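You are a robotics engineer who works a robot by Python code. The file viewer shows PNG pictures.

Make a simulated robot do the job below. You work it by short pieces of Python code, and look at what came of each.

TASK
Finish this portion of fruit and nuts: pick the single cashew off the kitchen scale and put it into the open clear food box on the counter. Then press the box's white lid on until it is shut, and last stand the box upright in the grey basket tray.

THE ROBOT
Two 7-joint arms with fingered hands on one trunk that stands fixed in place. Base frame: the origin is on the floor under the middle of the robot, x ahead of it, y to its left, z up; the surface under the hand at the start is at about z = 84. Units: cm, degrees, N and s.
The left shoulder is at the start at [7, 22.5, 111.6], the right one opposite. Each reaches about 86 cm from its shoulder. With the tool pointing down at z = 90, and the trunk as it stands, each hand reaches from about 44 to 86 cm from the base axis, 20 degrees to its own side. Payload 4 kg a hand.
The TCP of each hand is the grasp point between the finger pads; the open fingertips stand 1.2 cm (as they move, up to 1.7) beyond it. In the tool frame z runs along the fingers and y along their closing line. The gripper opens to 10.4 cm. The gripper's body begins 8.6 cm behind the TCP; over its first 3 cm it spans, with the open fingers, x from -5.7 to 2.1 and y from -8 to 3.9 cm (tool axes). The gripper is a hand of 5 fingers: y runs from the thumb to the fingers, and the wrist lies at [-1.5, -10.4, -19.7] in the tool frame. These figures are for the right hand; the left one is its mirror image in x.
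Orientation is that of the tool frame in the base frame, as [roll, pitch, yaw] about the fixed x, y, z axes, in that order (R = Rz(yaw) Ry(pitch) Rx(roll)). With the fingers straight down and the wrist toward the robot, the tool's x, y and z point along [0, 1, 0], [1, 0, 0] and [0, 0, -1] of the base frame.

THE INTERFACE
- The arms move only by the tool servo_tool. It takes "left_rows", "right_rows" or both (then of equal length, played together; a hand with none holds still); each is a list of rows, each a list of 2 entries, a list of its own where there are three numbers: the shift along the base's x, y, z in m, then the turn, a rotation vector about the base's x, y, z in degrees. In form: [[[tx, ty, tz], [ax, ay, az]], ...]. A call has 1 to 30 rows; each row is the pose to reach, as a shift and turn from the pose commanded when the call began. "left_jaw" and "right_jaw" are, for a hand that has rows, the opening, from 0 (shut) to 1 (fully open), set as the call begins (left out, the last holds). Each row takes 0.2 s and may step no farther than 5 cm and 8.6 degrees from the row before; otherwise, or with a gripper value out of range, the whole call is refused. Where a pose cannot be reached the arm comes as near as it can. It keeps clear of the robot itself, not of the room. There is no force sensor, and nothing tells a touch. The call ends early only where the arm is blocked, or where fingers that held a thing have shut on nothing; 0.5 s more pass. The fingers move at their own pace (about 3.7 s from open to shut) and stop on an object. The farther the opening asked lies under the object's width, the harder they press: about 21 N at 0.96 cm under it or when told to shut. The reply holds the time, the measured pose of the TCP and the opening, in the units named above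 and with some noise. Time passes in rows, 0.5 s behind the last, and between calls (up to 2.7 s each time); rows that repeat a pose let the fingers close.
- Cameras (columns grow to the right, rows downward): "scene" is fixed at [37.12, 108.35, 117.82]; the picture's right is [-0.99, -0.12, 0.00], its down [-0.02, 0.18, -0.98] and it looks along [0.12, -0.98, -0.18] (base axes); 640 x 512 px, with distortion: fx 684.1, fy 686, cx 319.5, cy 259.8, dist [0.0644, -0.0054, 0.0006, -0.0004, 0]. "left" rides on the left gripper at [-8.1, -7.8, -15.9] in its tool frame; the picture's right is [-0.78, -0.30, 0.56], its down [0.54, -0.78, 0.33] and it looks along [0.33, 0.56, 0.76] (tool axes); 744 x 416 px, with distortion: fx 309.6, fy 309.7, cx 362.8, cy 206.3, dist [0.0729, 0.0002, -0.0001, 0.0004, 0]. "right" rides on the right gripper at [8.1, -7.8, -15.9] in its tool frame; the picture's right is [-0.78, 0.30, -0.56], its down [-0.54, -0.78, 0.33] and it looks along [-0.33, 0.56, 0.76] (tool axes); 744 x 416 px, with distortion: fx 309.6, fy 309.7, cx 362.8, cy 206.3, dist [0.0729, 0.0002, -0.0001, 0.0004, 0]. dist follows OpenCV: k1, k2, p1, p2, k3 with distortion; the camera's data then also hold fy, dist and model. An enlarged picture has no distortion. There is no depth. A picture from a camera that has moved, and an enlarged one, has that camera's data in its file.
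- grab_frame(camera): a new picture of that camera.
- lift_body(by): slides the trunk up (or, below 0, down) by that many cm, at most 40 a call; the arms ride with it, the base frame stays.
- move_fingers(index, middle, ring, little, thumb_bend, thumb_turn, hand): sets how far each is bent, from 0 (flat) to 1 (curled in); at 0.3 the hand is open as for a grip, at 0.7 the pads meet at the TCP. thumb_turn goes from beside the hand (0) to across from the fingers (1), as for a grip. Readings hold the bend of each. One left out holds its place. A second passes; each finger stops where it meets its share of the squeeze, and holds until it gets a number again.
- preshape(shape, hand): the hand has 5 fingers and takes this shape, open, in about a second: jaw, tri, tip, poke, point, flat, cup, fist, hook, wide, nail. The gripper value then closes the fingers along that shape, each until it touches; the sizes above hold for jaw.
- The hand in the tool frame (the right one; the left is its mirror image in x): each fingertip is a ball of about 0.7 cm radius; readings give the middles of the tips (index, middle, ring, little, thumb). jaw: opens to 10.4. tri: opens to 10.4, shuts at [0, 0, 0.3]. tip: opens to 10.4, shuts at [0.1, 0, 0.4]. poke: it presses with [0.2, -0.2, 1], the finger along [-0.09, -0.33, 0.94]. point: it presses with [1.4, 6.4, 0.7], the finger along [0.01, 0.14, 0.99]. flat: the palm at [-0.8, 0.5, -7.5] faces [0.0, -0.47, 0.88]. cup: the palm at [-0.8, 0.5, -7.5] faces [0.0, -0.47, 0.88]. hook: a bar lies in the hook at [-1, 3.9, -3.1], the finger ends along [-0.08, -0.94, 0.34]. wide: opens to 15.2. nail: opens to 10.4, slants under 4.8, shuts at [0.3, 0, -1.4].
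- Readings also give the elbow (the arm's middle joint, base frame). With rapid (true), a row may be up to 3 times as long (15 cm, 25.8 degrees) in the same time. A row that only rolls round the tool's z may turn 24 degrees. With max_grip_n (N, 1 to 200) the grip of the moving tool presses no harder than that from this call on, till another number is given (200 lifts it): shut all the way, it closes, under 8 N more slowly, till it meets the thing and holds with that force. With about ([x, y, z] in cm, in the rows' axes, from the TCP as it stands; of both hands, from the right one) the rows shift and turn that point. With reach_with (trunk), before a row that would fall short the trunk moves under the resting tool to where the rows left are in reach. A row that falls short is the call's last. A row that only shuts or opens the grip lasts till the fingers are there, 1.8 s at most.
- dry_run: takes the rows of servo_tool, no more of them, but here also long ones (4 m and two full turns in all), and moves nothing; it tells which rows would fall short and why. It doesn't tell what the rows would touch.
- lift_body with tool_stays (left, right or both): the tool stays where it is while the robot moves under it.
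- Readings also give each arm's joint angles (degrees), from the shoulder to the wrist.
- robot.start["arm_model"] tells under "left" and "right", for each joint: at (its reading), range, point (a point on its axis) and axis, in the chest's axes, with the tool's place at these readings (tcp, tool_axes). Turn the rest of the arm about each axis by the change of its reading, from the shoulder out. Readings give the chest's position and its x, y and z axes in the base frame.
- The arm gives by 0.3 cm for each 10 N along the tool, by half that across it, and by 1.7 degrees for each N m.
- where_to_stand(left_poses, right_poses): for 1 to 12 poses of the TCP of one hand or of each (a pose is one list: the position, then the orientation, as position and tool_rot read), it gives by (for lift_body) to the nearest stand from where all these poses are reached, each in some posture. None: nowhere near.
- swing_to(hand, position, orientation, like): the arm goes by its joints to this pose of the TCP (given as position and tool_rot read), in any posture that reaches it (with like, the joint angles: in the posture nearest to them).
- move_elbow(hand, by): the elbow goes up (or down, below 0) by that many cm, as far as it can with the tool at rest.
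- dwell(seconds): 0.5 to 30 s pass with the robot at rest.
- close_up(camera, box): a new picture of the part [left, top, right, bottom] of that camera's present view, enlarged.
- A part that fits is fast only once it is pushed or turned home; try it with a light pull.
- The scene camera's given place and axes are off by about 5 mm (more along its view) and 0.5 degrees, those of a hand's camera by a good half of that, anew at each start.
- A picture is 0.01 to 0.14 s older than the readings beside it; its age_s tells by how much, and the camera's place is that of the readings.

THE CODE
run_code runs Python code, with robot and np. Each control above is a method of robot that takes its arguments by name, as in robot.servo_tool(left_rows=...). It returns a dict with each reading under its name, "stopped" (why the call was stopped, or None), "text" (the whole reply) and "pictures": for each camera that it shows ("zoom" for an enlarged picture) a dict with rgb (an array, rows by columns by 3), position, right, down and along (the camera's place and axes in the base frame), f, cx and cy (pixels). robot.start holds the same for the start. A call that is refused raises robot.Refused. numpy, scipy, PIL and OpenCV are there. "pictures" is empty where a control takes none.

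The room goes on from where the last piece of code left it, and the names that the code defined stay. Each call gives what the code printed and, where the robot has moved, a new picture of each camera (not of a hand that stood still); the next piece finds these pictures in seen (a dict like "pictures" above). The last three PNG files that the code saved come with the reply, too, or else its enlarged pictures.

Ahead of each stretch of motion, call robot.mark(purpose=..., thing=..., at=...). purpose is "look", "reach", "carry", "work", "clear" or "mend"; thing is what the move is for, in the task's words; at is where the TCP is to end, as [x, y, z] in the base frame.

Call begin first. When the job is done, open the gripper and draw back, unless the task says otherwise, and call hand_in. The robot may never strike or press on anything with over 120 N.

Request:
begin()

```text
The code runs in /workdir/runs/start0.
t: 0.0
left_position: [40.35, 45.79, 115.86]
left_tool_rot: [-180.0, 0.1, 90.0]
left_finger_gap: 10.37
left_shape: jaw
left_bend: [0.3, 0.3, 0.3, 0.3, 0.3, 0.97]
left_fingertips: [[-0.58, 5.84, 0.28], [1.07, 5.85, 0.42], [2.81, 6.01, 0.02], [4.32, 5.68, -1.9], [-0.05, -5.9, 0.13]]
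left_joint angles: [9.1, 93.6, 35.1, 106.7, 95.1, -95.9, 18.8]
left_elbow: [8.08, 55.61, 115.15]
right_position: [52.42, 2.71, 117.88]
right_tool_rot: [-179.9, 0.0, 90.0]
right_finger_gap: 10.37
right_shape: jaw
right_bend: [0.3, 0.3, 0.3, 0.3, 0.3, 0.97]
right_fingertips: [[0.6, 5.81, 0.34], [-1.1, 5.93, 0.4], [-2.76, 5.95, 0.02], [-4.36, 5.59, -1.89], [0.03, -5.92, 0.17]]
right_joint angles: [115.1, 11.3, -74.6, 85.9, -102.8, 101.8, -108.4]
right_elbow: [36.51, -27.32, 125.72]
trunk travel left (down, up): [-61.1, 32.9]
chest position: [0.03, -0.01, 111.58]
chest axes: [[1.0, -0.0002, -0.0002], [0.0002, 1.0, -0.0002], [0.0002, 0.0002, 1.0]]
at 0 s; pictures: scene, right, left
```

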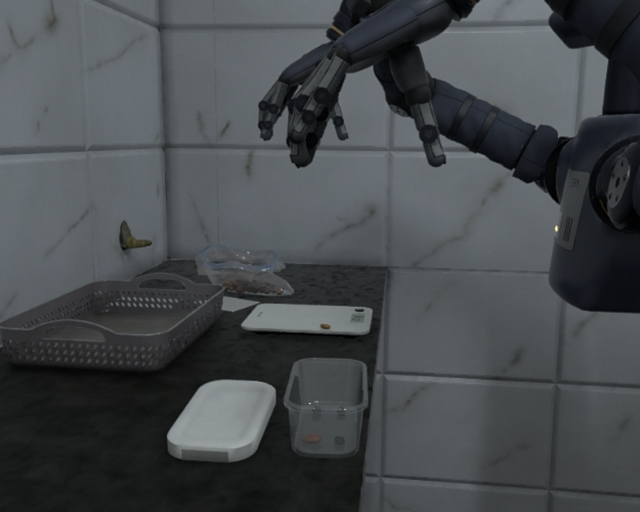

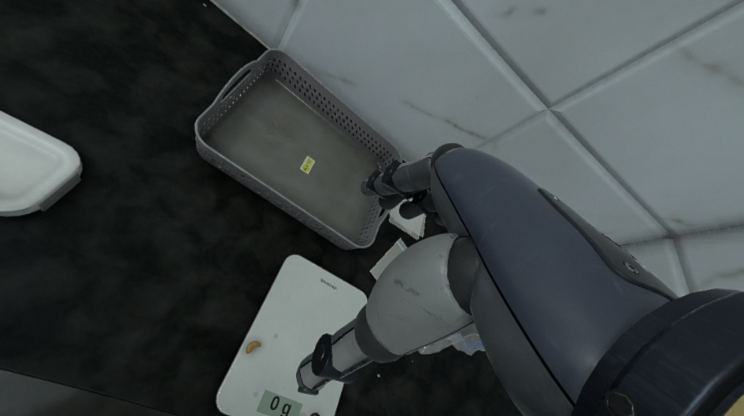

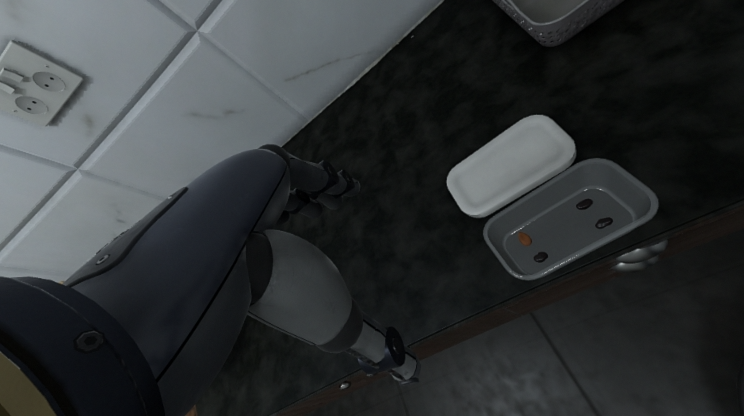

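```python
import json
s=robot.start
print(s.keys())
for k,p in s['pictures'].items():
    print(k,{a:(b if a!='rgb' else b.shape) for a,b in p.items()})
print(json.dumps(s['arm_model'],default=str))
from PIL import Image
for k,p in s['pictures'].items():
    Image.fromarray(p['rgb']).save(f'start_{k}.png')
r=robot.close_up(camera='scene',box=[150,330,400,490])
print({a:(b if a!='rgb' else b.shape) for a,b in r['pictures']['zoom'].items()})
z1=r['pictures']['zoom']
Image.fromarray(z1['rgb']).save('z1.png')
r=robot.close_up(camera='scene',box=[220,260,400,360]); z2=r['pictures']['zoom']
Image.fromarray(z2['rgb']).save('z2.png')
r=robot.close_up(camera='left',box=[420,90,690,300]); z3=r['pictures']['zoom']
Image.fromarray(z3['rgb']).save('z3.png')
```

```text
dict_keys(['stopped', 'text', 't', 'left_position', 'left_tool_rot', 'left_finger_gap', 'left_shape', 'left_bend', 'left_fingertips', 'left_joint angles', 'left_elbow', 'right_position', 'right_tool_rot', 'right_finger_gap', 'right_shape', 'right_bend', 'right_fingertips', 'right_joint angles', 'right_elbow', 'trunk travel left (down, up)', 'chest position', 'chest axes', 'pictures', 'arm_model'])
scene {'position': array([ 37.12, 108.35, 117.82]), 'right': array([-0.9931, -0.1171,  0.    ]), 'down': array([-0.021 ,  0.1784, -0.9837]), 'along': array([ 0.1152, -0.977 , -0.1796]), 'f': 684.1, 'cx': 319.5, 'cy': 259.8, 'fy': 686.0, 'dist': array([ 0.0644, -0.0054,  0.0006, -0.0004,  0.    ]), 'model': 'radial', 'age_s': 0.022, 'rgb': (512, 640, 3)}
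right {'position': array([ 44.7 ,  10.72, 133.77]), 'right': array([ 0.2973, -0.7763,  0.5558]), 'down': array([-0.7771, -0.5351, -0.3316]), 'along': array([ 0.5547, -0.3333, -0.7623]), 'f': 309.6, 'cx': 362.8, 'cy': 206.3, 'fy': 309.7, 'dist': array([ 0.0729,  0.0002, -0.0001,  0.0004,  0.    ]), 'model': 'radial', 'age_s': 0.048, 'rgb': (416, 744, 3)}
left {'position': array([ 32.53,  37.8 , 131.89]), 'right': array([-0.2969, -0.7761, -0.5563]), 'down': array([-0.7764,  0.5354, -0.3326]), 'along': array([ 0.556 ,  0.3331, -0.7615]), 'f': 309.6, 'cx': 362.8, 'cy': 206.3, 'fy': 309.7, 'dist': array([ 0.0729,  0.0002, -0.0001,  0.0004,  0.    ]), 'model': 'radial', 'age_s': 0.04, 'rgb': (416, 744, 3)}
{"left": {"at": [9.05, 93.57, 35.12, 106.67, 95.08, -95.91, 18.78], "range": [[-66.0, 170.0], [-23.0, 147.0], [-147.0, 147.0], [2.0, 144.0], [-164.0, 164.0], [-115.0, 115.0], [-172.0, 172.0]], "point": [[6.98, 15.48, 0.01], [6.98, 22.48, 0.01], [6.89, 32.36, 0.62], [8.09, 55.34, 3.44], [15.33, 54.05, 10.39], [29.88, 47.29, 24.07], [33.19, 47.29, 19.68]], "axis": [[0.0, -1.0, -0.0002], [0.9875, 0.0, 0.1575], [0.0098, -0.998, -0.0617], [0.6967, 0.051, -0.7156], [-0.69, 0.3207, -0.6489], [-0.2573, -0.9466, -0.1942], [-0.6019, -0.0003, 0.7986]], "slides": [false, false, false, false, false, false, false], "tcp": [40.32, 45.8, 4.35], "tool_axes": [[0.0002, 1.0, 0.0005], [1.0, -0.0002, 0.0001], [0.0001, 0.0005, -1.0]]}, "right": {"at": [115.11, 11.33, -74.64, 85.88, -102.77, 101.84, -108.36], "range": [[-66.0, 170.0], [-23.0, 147.0], [-147.0, 147.0], [2.0, 144.0], [-164.0, 164.0], [-115.0, 115.0], [-172.0, 172.0]], "point": [[6.98, -15.52, 0.0], [6.98, -22.52, 0.0], [15.77, -24.47, 4.12], [36.4, -27.12, 14.38], [39.38, -18.43, 18.63], [41.96, 1.15, 26.0], [45.27, 1.15, 21.61]], "axis":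 [[0.0, -1.0, -0.0002], [0.4246, 0.0002, -0.9054], [0.8878, -0.1966, 0.4162], [-0.4565, -0.2599, 0.8509], [0.1227, 0.9289, 0.3495], [-0.7585, 0.3149, -0.5705], [0.6012, 0.0005, -0.7991]], "slides": [false, false, false, false, false, false, false], "tcp": [52.39, 2.66, 6.27], "tool_axes": [[-0.0004, 1.0, 0.0003], [1.0, 0.0004, -0.0007], [-0.0007, 0.0003, -1.0]]}}
{'position': array([ 37.12, 108.35, 117.82]), 'right': array([-0.9931, -0.1171,  0.    ]), 'down': array([-0.021 ,  0.1784, -0.9837]), 'along': array([ 0.1152, -0.977 , -0.1796]), 'f': 1758.3, 'cx': 433.3, 'cy': -126.3, 'age_s': 0.022, 'rgb': (512, 640, 3)}
at 0 s; pictures: z1.png, z2.png, z3.png
```

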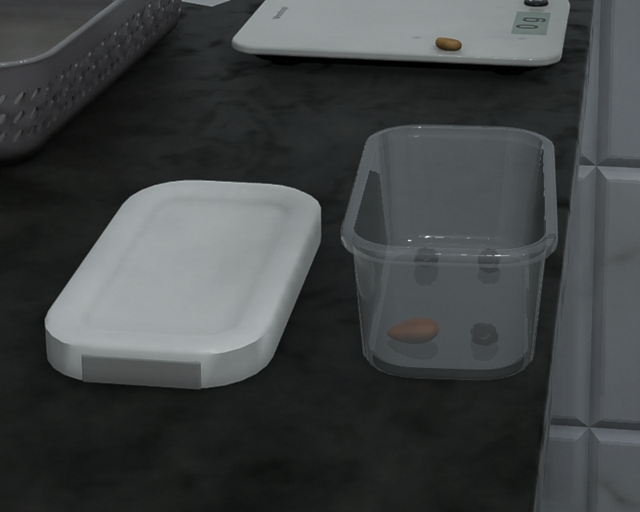

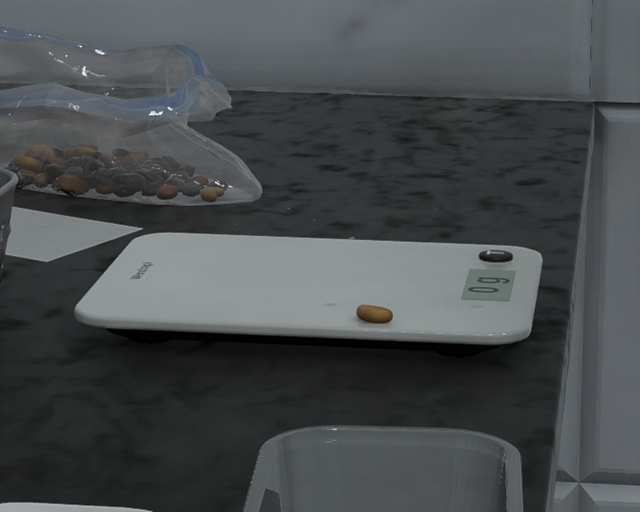

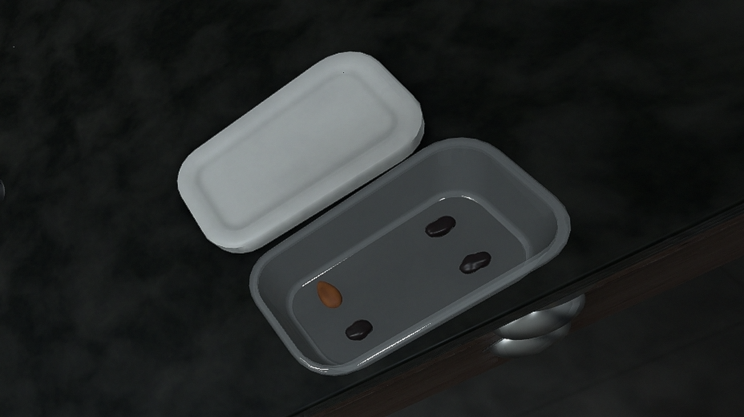

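```python
import cv2
from scipy.spatial.transform import Rotation as Rot
from scipy.optimize import least_squares
def ray(p,u,v):
    fy=p.get('fy',p['f'])
    if 'dist' in p and p['dist'] is not None:
        K=np.array([[p['f'],0,p['cx']],[0,fy,p['cy']],[0,0,1.]])
        x,y=cv2.undistortPoints(np.array([[[u,v]]],float),K,np.array(p['dist'],float))[0,0]
    else:
        x,y=(u-p['cx'])/p['f'],(v-p['cy'])/fy
    d=x*np.array(p['right'])+y*np.array(p['down'])+np.array(p['along'])
    return np.array(p['position'],float),d/np.linalg.norm(d)
def onz(p,u,v,z):
    o,d=ray(p,u,v); return o+d*(z-o[2])/d[2]
def proj(p,X):
    X=np.atleast_2d(np.array(X,float))-np.array(p['position'])
    c=np.stack([X@np.array(p['right']),X@np.array(p['down']),X@np.array(p['along'])],1)
    x=c[:,0]/c[:,2]; y=c[:,1]/c[:,2]
    if 'dist' in p and p['dist'] is not None:
        k1,k2,p1,p2,k3=p['dist']; r2=x*x+y*y; g=1+k1*r2+k2*r2**2+k3*r2**3
        x,y=x*g+2*p1*x*y+p2*(r2+2*x*x), y*g+p1*(r2+2*y*y)+2*p2*x*y
    return np.stack([p['cx']+p['f']*x,p['cy']+p.get('fy',p['f'])*y],1)
def tri(*obs):
    A=np.zeros((3,3));b=np.zeros(3);rs=[]
    for p,u,v in obs:
        o,d=ray(p,u,v);M=np.eye(3)-np.outer(d,d);A+=M;b+=M@o;rs.append((o,M))
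    X=np.linalg.solve(A,b)
    return X,[float(np.linalg.norm(M@(X-o))) for o,M in rs]
def zoom(cam,box,name=None,gain=None):
    z=robot.close_up(camera=cam,box=[int(b) for b in box])['pictures']['zoom']
    if name:
        im=z['rgb']
        if gain: im=np.clip(255*(im/255.)**gain,0,255).astype(np.uint8)
        Image.fromarray(im).save(name)
    return z
np.set_printoptions(precision=2,suppress=True,linewidth=150)
P0=s['pictures']
zr_c=zoom('right',[205,320,305,376],'a.png')
zs_c=zoom('scene',[285,294,365,358],'b.png')
zr_t=zoom('right',[120,40,490,260],'c.png')
```

```text
at 0 s; pictures: a.png, b.png, c.png
```

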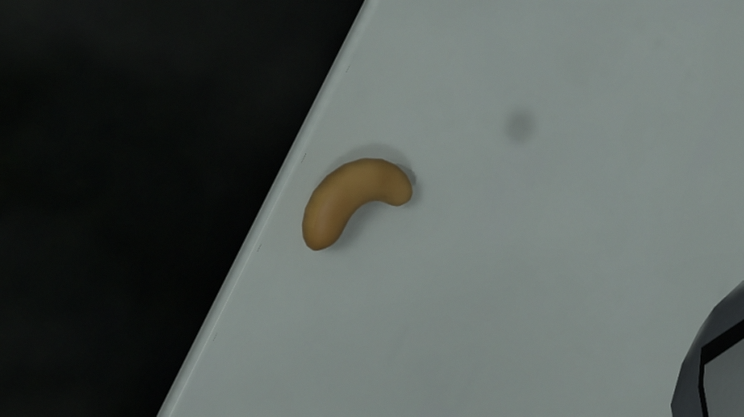

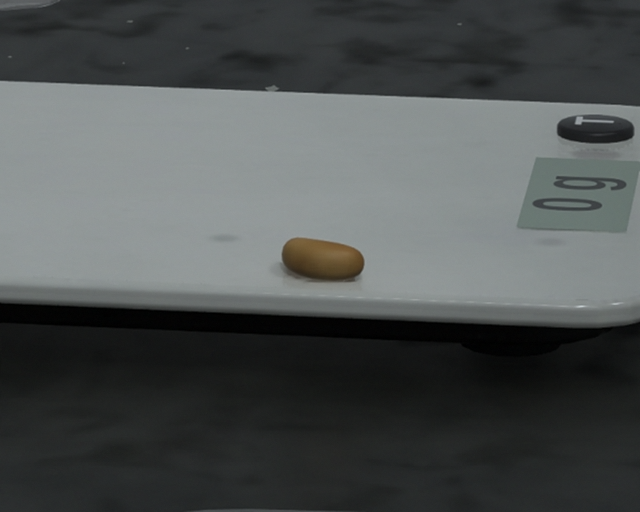

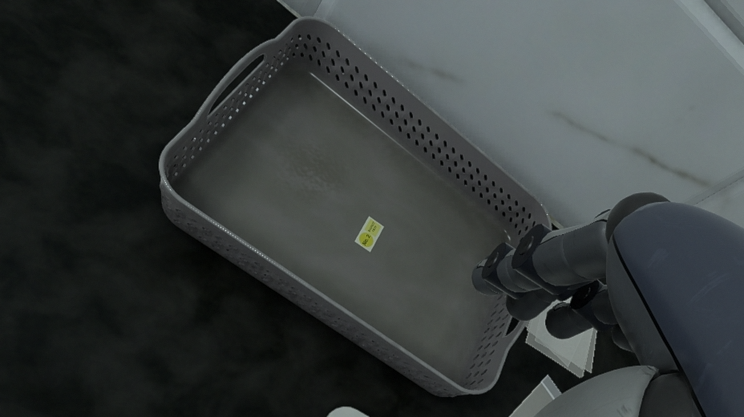

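```python
print('cashew',tri((zr_c,352,196),(zs_c,323,259)))
print('spot',tri((zr_c,519,125),(zs_c,224,238)))
print('almond',tri((z3,329,294),(z1,414,330)))
print('raisin1',tri((z3,359,330),(z1,484,334)))
print('raisin2',tri((z3,441,227),(z1,427,257)))
print('raisin3',tri((z3,475,264),(z1,490,260)))
zl_lid=zoom('left',[435,105,595,225],'a.png',0.7)
zl_box=zoom('left',[470,150,670,290],'b.png',0.7)
zs_lid=zoom('scene',[160,370,285,470],'c.png',0.7)
```

```text
cashew (array([49.27, -2.21, 86.19]), [0.10721313646194705, 0.1072131364619357])
spot (array([51.62, -4.69, 85.87]), [0.04709301680775306, 0.04709301680774426])
almond (array([46.51, 37.37, 84.66]), [0.18568986645723337, 0.18568986645723226])
raisin1 (array([43.49, 37.11, 84.51]), [0.18545243266494718, 0.1854524326649493])
raisin2 (array([46.95, 29.25, 84.64]), [0.20402984223861662, 0.20402984223858595])
raisin3 (array([43.9 , 29.18, 84.59]), [0.18186031059409588, 0.18186031059410632])
at 0 s; pictures: a.png, b.png, c.png
```

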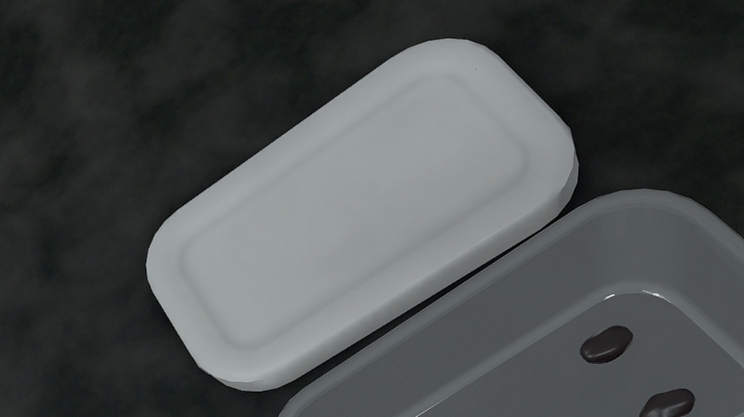

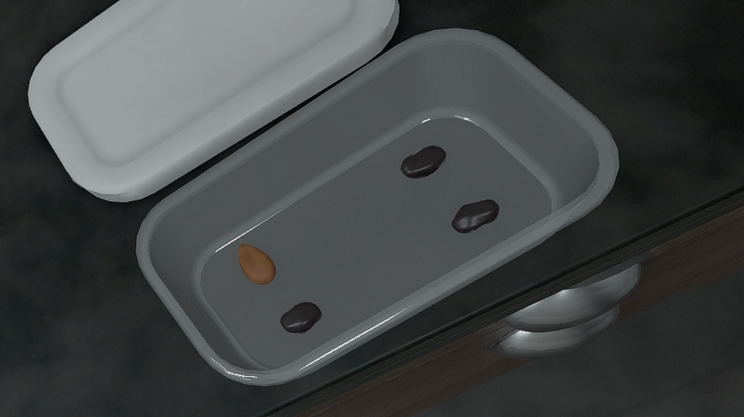

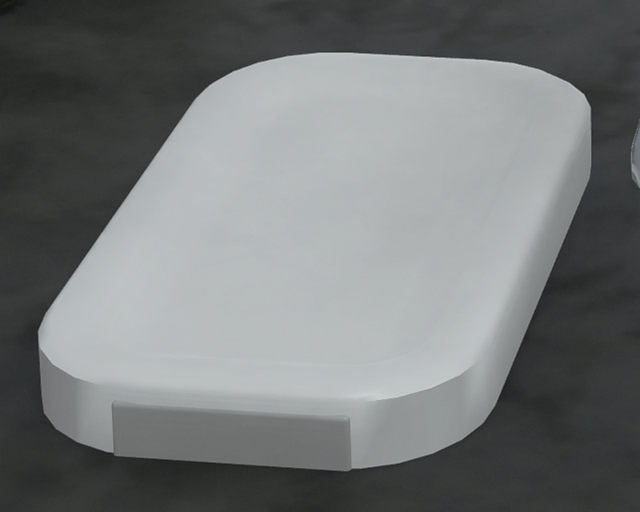

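```python
zs_box=zoom('scene',[260,350,395,465],'a.png',0.7)
zr_lid=zoom('right',[0,95,150,230],'b.png',0.7)
zs_tray=zoom('scene',[0,240,240,400],'c.png',0.7)
```

```text
at 0 s; pictures: a.png, b.png, c.png
```

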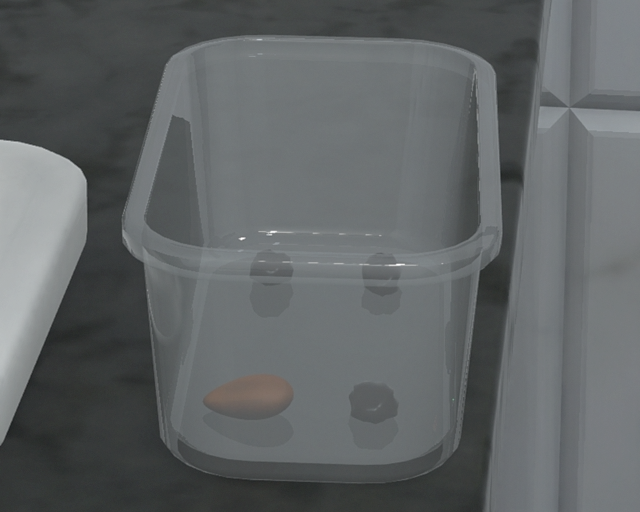

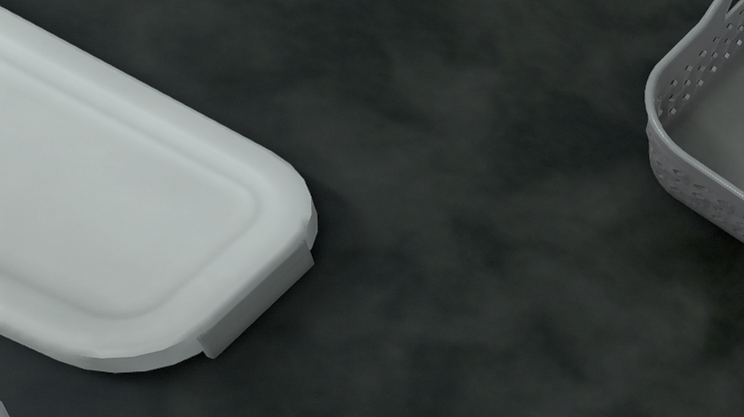

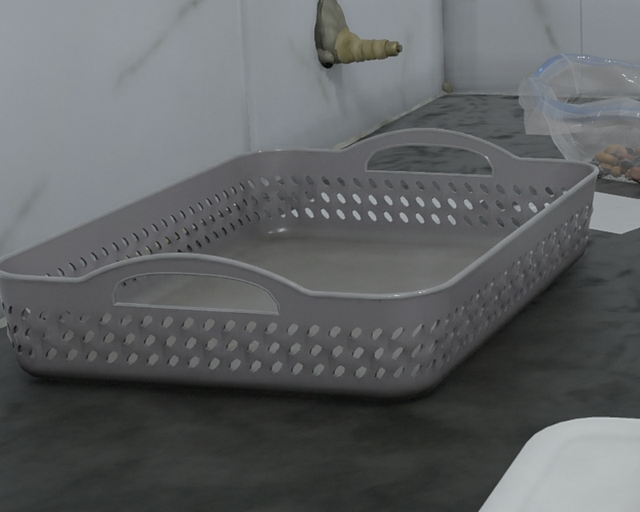

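```python
def rr(cx,cy,yaw,L,W,r,z,n=12,m=10):
    # long axis along direction yaw (deg)
    pts=[]
    cs=[(L/2-r,W/2-r),(-L/2+r,W/2-r),(-L/2+r,-W/2+r),(L/2-r,-W/2+r)]
    for i,(a,b) in enumerate(cs):
        arc=[(a+r*np.cos(t),b+r*np.sin(t)) for t in np.linspace(i*np.pi/2,(i+1)*np.pi/2,n)]
        pts+=arc
        a2,b2=cs[(i+1)%4];t=(i+1)*np.pi/2
        e=np.array((a2+r*np.cos(t),b2+r*np.sin(t)));s0=np.array(arc[-1])
        pts+=[tuple(s0+(e-s0)*k/m) for k in range(1,m)]
    pts=np.array(pts);c,s_=np.cos(np.radians(yaw)),np.sin(np.radians(yaw))
    return np.stack([cx+c*pts[:,0]-s_*pts[:,1],cy+s_*pts[:,0]+c*pts[:,1],np.full(len(pts),z)],1)
def sdf(X,cx,cy,yaw,L,W,r):
    c,s_=np.cos(np.radians(yaw)),np.sin(np.radians(yaw))
    d=X[:,:2]-[cx,cy];a=abs(c*d[:,0]+s_*d[:,1])-(L/2-r);b=abs(-s_*d[:,0]+c*d[:,1])-(W/2-r)
    return np.hypot(np.maximum(a,0),np.maximum(b,0))+np.minimum(np.maximum(a,b),0)-r
def fitrr(obs,x0,fix={}):
    free=[i for i in range(7) if i not in fix]
    def full(x):
        q=np.array(x0,float);q[free]=x
        for k,v in fix.items(): q[k]=v
        return q
    def f(x):
        q=full(x);res=[]
        for p,pts in obs:
            X=np.array([onz(p,u,v,q[6]) for u,v in pts]);res+=list(sdf(X,*q[:6]))
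        return res
    o=least_squares(f,np.array(x0,float)[free],loss='soft_l1',f_scale=0.05)
    return full(o.x),float(np.sqrt(np.mean(o.fun**2)))
def overlay(p,curves,name,gain=0.7,sc=1.5):
    im=np.clip(255*(p['rgb']/255.)**gain,0,255).astype(np.uint8)
    im=cv2.resize(im,None,fx=sc,fy=sc,interpolation=cv2.INTER_CUBIC)
    cols=[(255,0,0),(0,255,0),(0,128,255),(255,255,0),(255,0,255),(0,255,255)]
    for i,C in enumerate(curves):
        for u,v in proj(p,C):
            if abs(u)<5000 and abs(v)<5000: cv2.circle(im,(int(round((u+.5)*sc-.5)),int(round((v+.5)*sc-.5))),1 if len(np.atleast_2d(C))>8 else 3,cols[i%6],-1)
    Image.fromarray(im).save(name)
box_l=[(137,250),(145,220),(165,198),(250,141),(330,87),(400,43),(430,31),(460,28),(490,36),(520,55),(560,86),(595,116),(612,140),(617,165),(610,190),(590,211),(560,231),(400,323),(300,377),(265,385),(235,380),(210,362),(175,318),(145,275)]
box_s=[(123,222),(140,160),(160,85),(172,57),(200,41),(240,35),(330,36),(420,39),(465,49),(494,70),(497,130),(500,200),(499,232),(470,257),(420,268),(300,266),(200,263),(150,250)]
B,e=fitrr([(zl_box,box_l),(zs_box,box_s)],[45,33,90,15,8.5,2.5,90]);print('box',B,e)
lid_l=[(147,265),(152,238),(175,210),(250,158),(330,101),(400,53),(425,42),(450,38),(480,44),(510,68),(545,103),(570,130),(575,150),(570,175),(552,198),(500,231),(400,294),(300,355),(250,381),(225,379),(200,363),(175,325),(155,290)]
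lid_s=[(39,332),(80,270),(140,180),(200,94),(240,68),(290,55),(330,52),(420,56),(510,62),(555,75),(585,95),(591,110),(560,185),(520,280),(485,352),(440,384),(380,400),(250,393),(130,386),(75,378),(48,358)]
Ld,e=fitrr([(zl_lid,lid_l),(zs_lid,lid_s)],[57,35,90,15,8.5,2.5,86]);print('lid',Ld,e)
tr_r=[(160,165),(172,143),(280,35),(300,18),(325,22),(400,85),(480,152),(540,203),(550,222),(495,385),(475,392),(450,381),(380,333),(280,265),(200,212),(168,187)]
tr_s=[(0,258),(100,217),(200,172),(255,151),(300,148),(335,149),(530,158),(580,162),(598,170),(570,193),(500,248),(450,284),(410,294),(370,296),(320,292),(60,277),(10,274)]
T,e=fitrr([(zr_t,tr_r),(zs_tray,tr_s)],[75,5,90,30,20,2.5,90]);print('tray',T,e)
overlay(z3,[rr(*B),rr(*Ld)],'a.png');overlay(z1,[rr(*B),rr(*Ld),rr(*Ld[:6],84)],'b.png');overlay(P0['right'],[rr(*T),rr(*Ld)],'c.png')
```

```text
box [45.35 33.23 94.46 16.43  9.29  2.91 89.82] 0.18549657958353477
lid [56.98 34.7  93.89 18.85  9.49  2.77 86.4 ] 0.5888646923238228
tray [81.54  3.67 87.74 33.15 25.5   3.27 90.76] 0.28474808891043013
at 0 s; pictures: a.png, b.png, c.png
```

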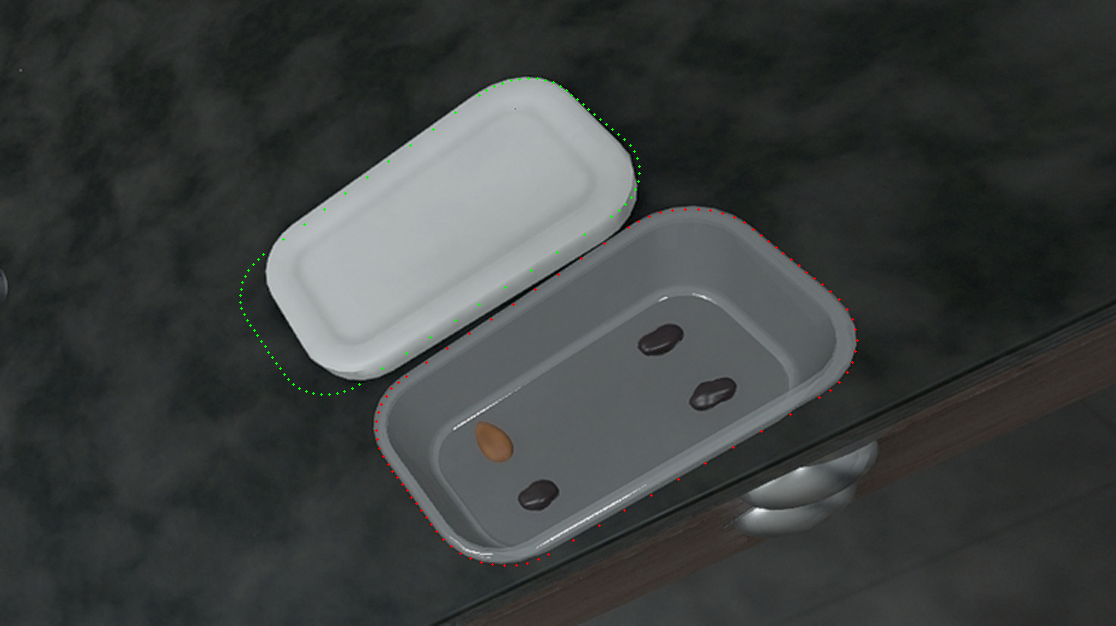

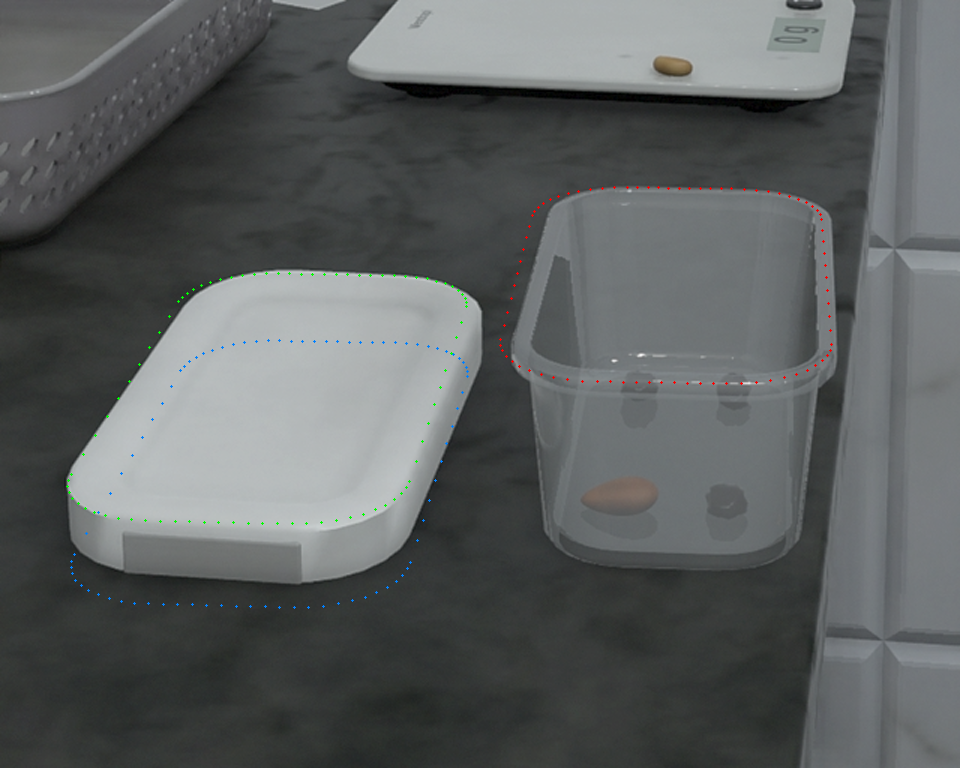

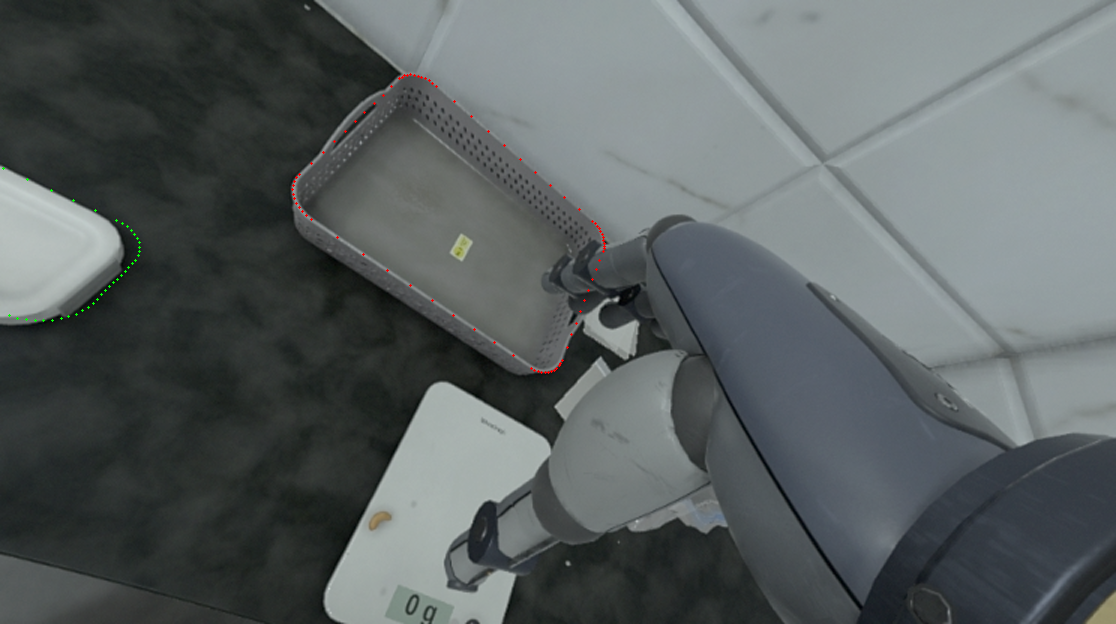

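```python
for z in [85.4,85.7,86.0]:
    print('lid L',*fitrr([(zl_lid,lid_l)],[57,35,90,15,8.5,2.5,86],{6:z}))
    print('lid S',*fitrr([(zs_lid,lid_s)],[57,35,90,15,8.5,2.5,86],{6:z}))
for z in [89.5,90,90.5]:
    print('box L',*fitrr([(zl_box,box_l)],[45,33,90,15,8.5,2.5,86],{6:z}))
    print('box S',*fitrr([(zs_box,box_s)],[45,33,90,15,8.5,2.5,86],{6:z}))
def Rm(rpy): return Rot.from_euler('xyz',rpy,degrees=True).as_matrix()
def tips(st,h): return np.array(st[h+'_position'])+np.array(st[h+'_fingertips'])@Rm(st[h+'_tool_rot']).T
zs_h=zoom('scene',[240,30,460,190])
overlay(zs_h,[tips(s,'left'),tips(s,'right')],'a.png')
overlay(P0['left'],[tips(s,'left')],'b.png',0.5)
overlay(P0['right'],[tips(s,'right')],'c.png',0.5)
```

```text
lid L [57.8  33.79 92.07 17.23  9.8   2.76 85.4 ] 0.0676460952805096
lid S [57.3  32.42 91.11 19.56  9.75  0.13 85.4 ] 0.30843019208014766
lid L [57.64 33.82 92.07 17.11  9.74  2.74 85.7 ] 0.06719028230671696
lid S [57.12 33.13 91.11 19.38  9.66 -0.32 85.7 ] 0.30555989310824816
lid L [57.47 33.85 92.07 17.    9.68  2.72 86.  ] 0.06673463472976253
lid S [56.93 33.83 91.11 19.2   9.57 -0.54 86.  ] 0.30268941636514024
box L [45.53 33.18 94.24 16.44  9.33  2.83 89.5 ] 0.030092313184854592
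box S [45.1  32.42 93.77 16.82  9.13  2.69 89.5 ] 0.04767716493510923
box L [45.37 33.23 94.23 16.24  9.22  2.79 90.  ] 0.02973509548036195
box S [44.96 33.76 93.78 16.52  8.97  2.64 90.  ] 0.04681766064125985
box L [45.22 33.28 94.23 16.05  9.11  2.76 90.5 ] 0.0293779508878271
box S [44.82 35.1  93.78 16.23  8.8   2.59 90.5 ] 0.0459586013842815
at 0 s; pictures: a.png, b.png, c.png
```

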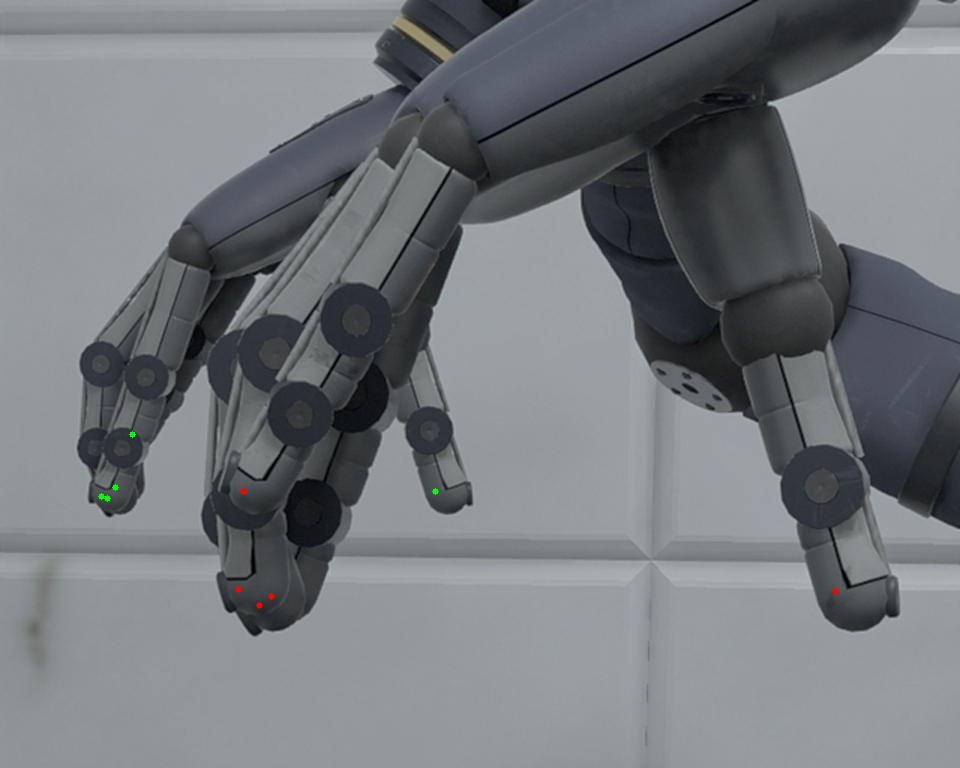

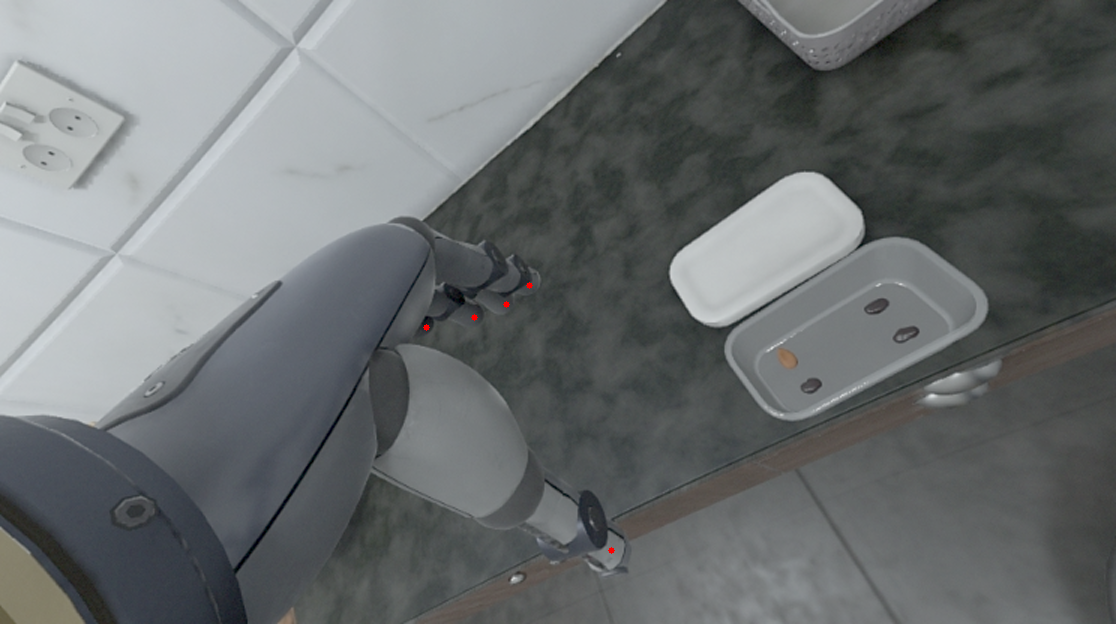

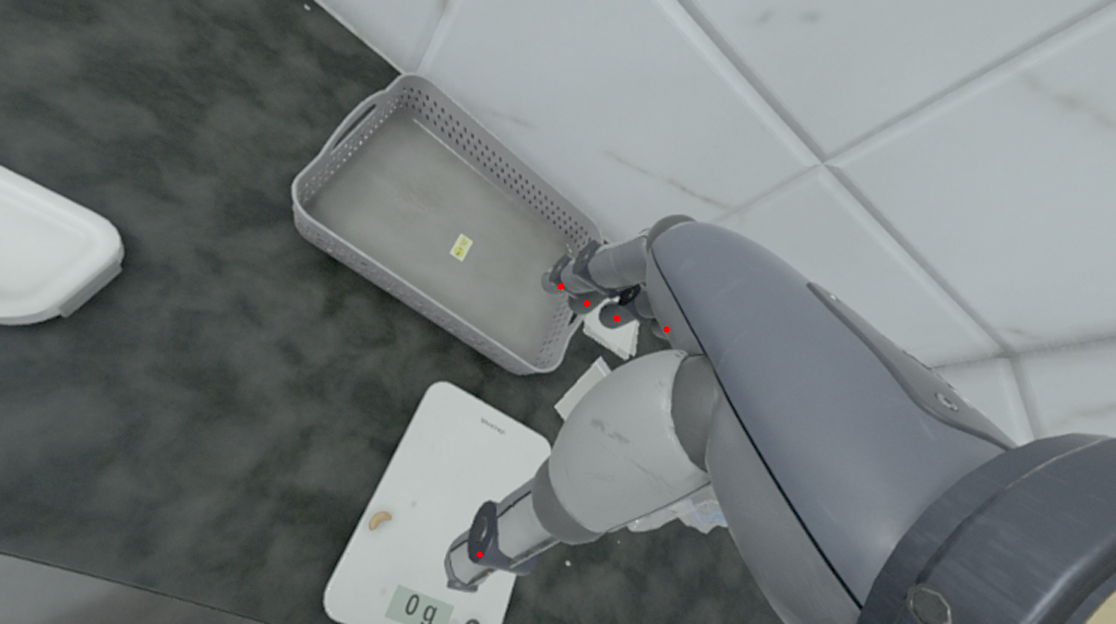

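```python
def stretch(p,lo,hi,name,sc=1.5):
    im=np.clip((p['rgb'].astype(float)-lo)/(hi-lo)*255,0,255).astype(np.uint8)
    Image.fromarray(cv2.resize(im,None,fx=sc,fy=sc,interpolation=cv2.INTER_CUBIC)).save(name)
stretch(zs_lid,90,190,'a.png')
overlay(zs_lid,[rr(57.64-.4,33.82,92.07,17.11,9.74,2.74,85.7),rr(57.64-.4,33.82,92.07,17.11,9.74,2.74,84.2)],'b.png')
overlay(zr_lid,[rr(57.64,33.82,92.07,17.11,9.74,2.74,85.7),rr(57.64,33.82,92.07,17.11,9.74,2.74,84.2)],'c.png')
print({a:b for a,b in zs_lid.items() if a!='rgb'})
```

```text
{'position': array([ 37.12, 108.35, 117.82]), 'right': array([-0.99, -0.12,  0.  ]), 'down': array([-0.02,  0.18, -0.98]), 'along': array([ 0.12, -0.98, -0.18]), 'f': 3520.1, 'cx': 816.1, 'cy': -560.8, 'age_s': 0.022}
at 0 s; pictures: a.png, b.png, c.png
```

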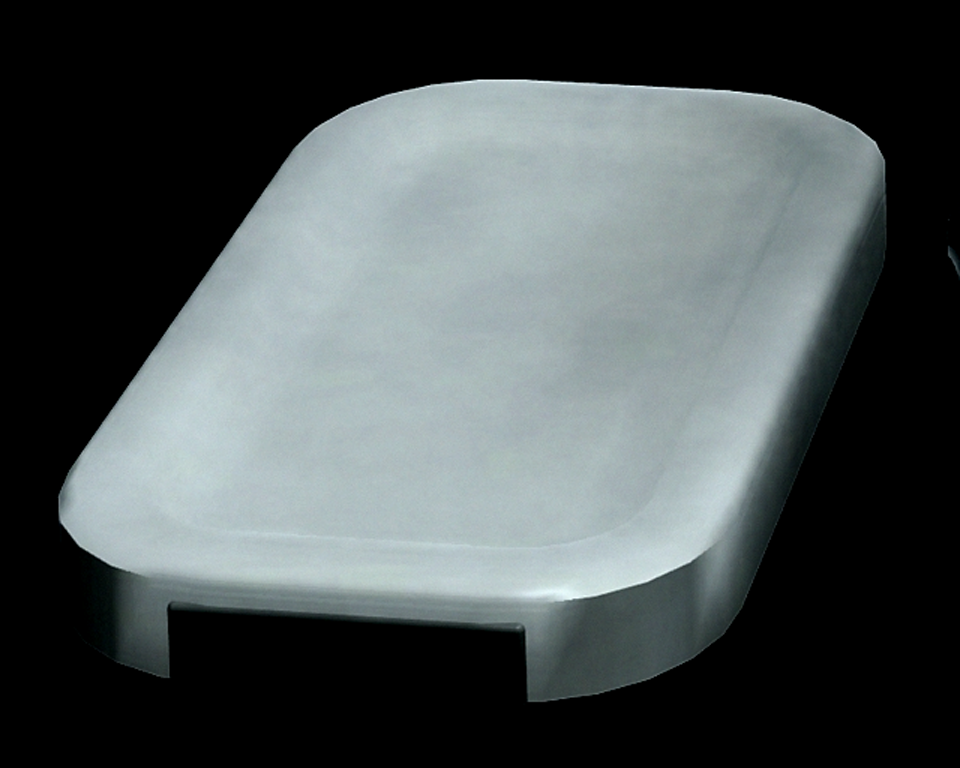

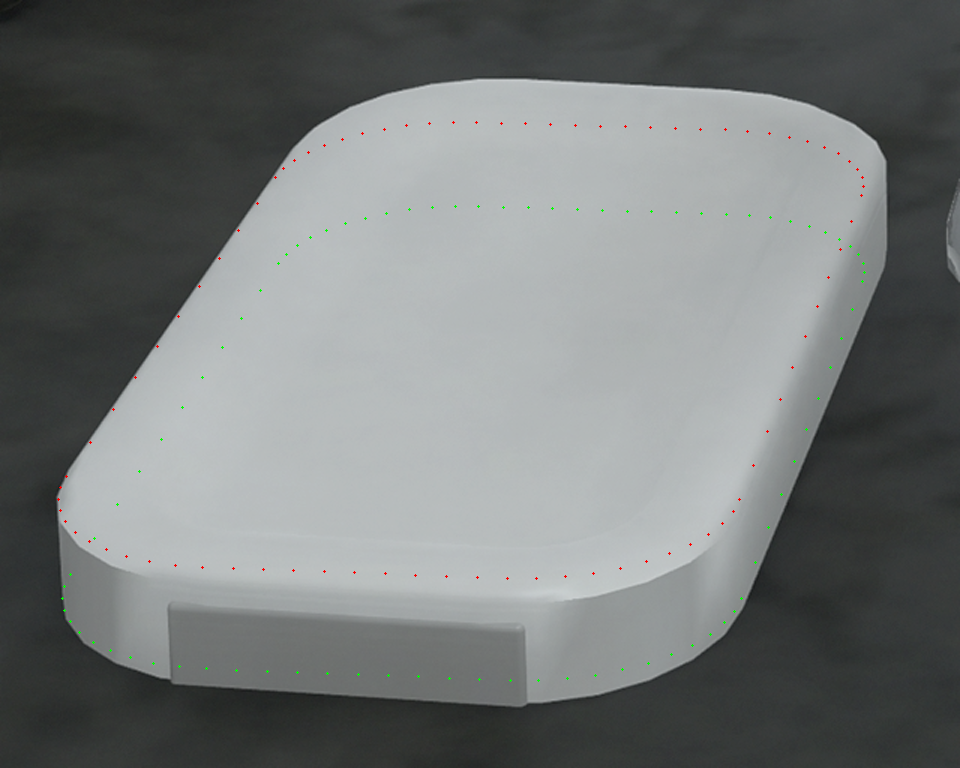

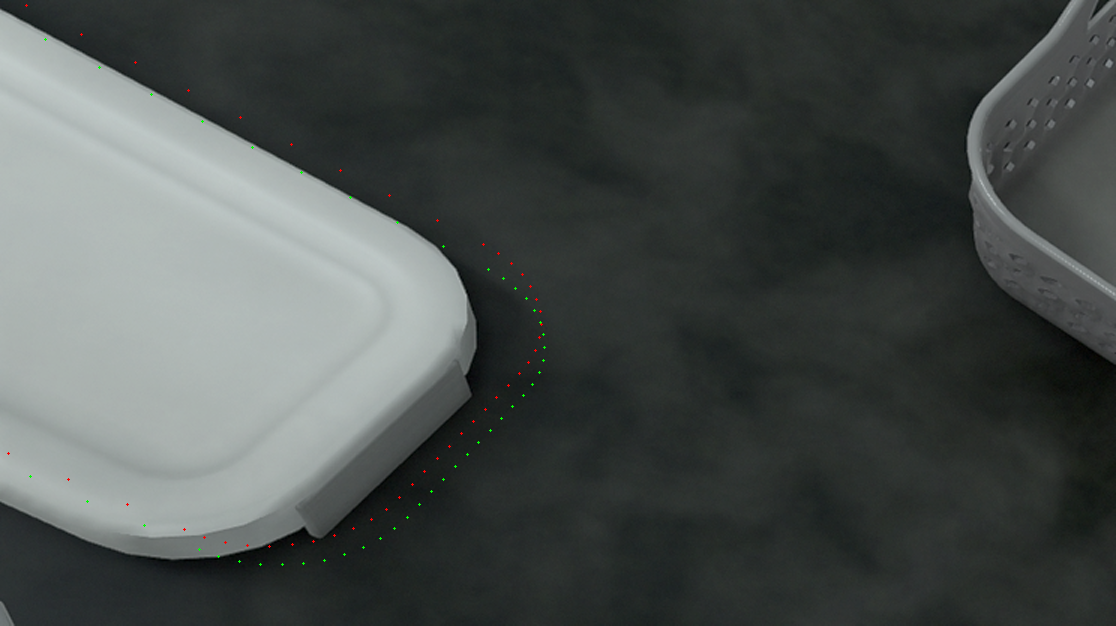

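```python
from scipy.spatial import ConvexHull
def corr(p,e):
    # e: 3 transl (cam axes, cm), 3 rot (deg, cam axes)
    A=np.stack([p['right'],p['down'],p['along']],1).astype(float)
    U,_,Vt=np.linalg.svd(A);A=U@Vt
    q=dict(p);q['position']=np.array(p['position'])+A@np.array(e[:3])
    A2=A@Rot.from_rotvec(e[3:],degrees=True).as_matrix()
    q['right'],q['down'],q['along']=A2.T
    return q
def sil(p,seed,thr,step=6):
    g=cv2.GaussianBlur(p['rgb'].astype(np.float32).mean(2),(0,0),0.8)
    m=(g>thr).astype(np.uint8)
    m=cv2.morphologyEx(m,cv2.MORPH_OPEN,np.ones((3,3),np.uint8))
    n,lab=cv2.connectedComponents(m,connectivity=4)
    mm=(lab==lab[seed[1],seed[0]]).astype(np.uint8)
    c=max(cv2.findContours(mm,cv2.RETR_EXTERNAL,cv2.CHAIN_APPROX_NONE)[0],key=len)[:,0,:].astype(float)
    h,w=g.shape
    c=c[(c[:,0]>2)&(c[:,1]>2)&(c[:,0]<w-3)&(c[:,1]<h-3)]
    return c[::step]
def showpts(p,pts,name,sc=1.5):
    im=np.clip(255*(p['rgb']/255.)**.7,0,255).astype(np.uint8);im=cv2.resize(im,None,fx=sc,fy=sc)
    for u,v in pts: cv2.circle(im,(int(u*sc),int(v*sc)),2,(255,0,0),-1)
    Image.fromarray(im).save(name)
sl=sil(zl_lid,(360,200),48);ss=sil(zs_lid,(300,200),55);sr=sil(zr_lid,(100,200),45)
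showpts(zl_lid,sl,'a.png');showpts(zs_lid,ss,'b.png');showpts(zr_lid,sr,'c.png')
```

```text
at 0 s; pictures: a.png, b.png, c.png
```

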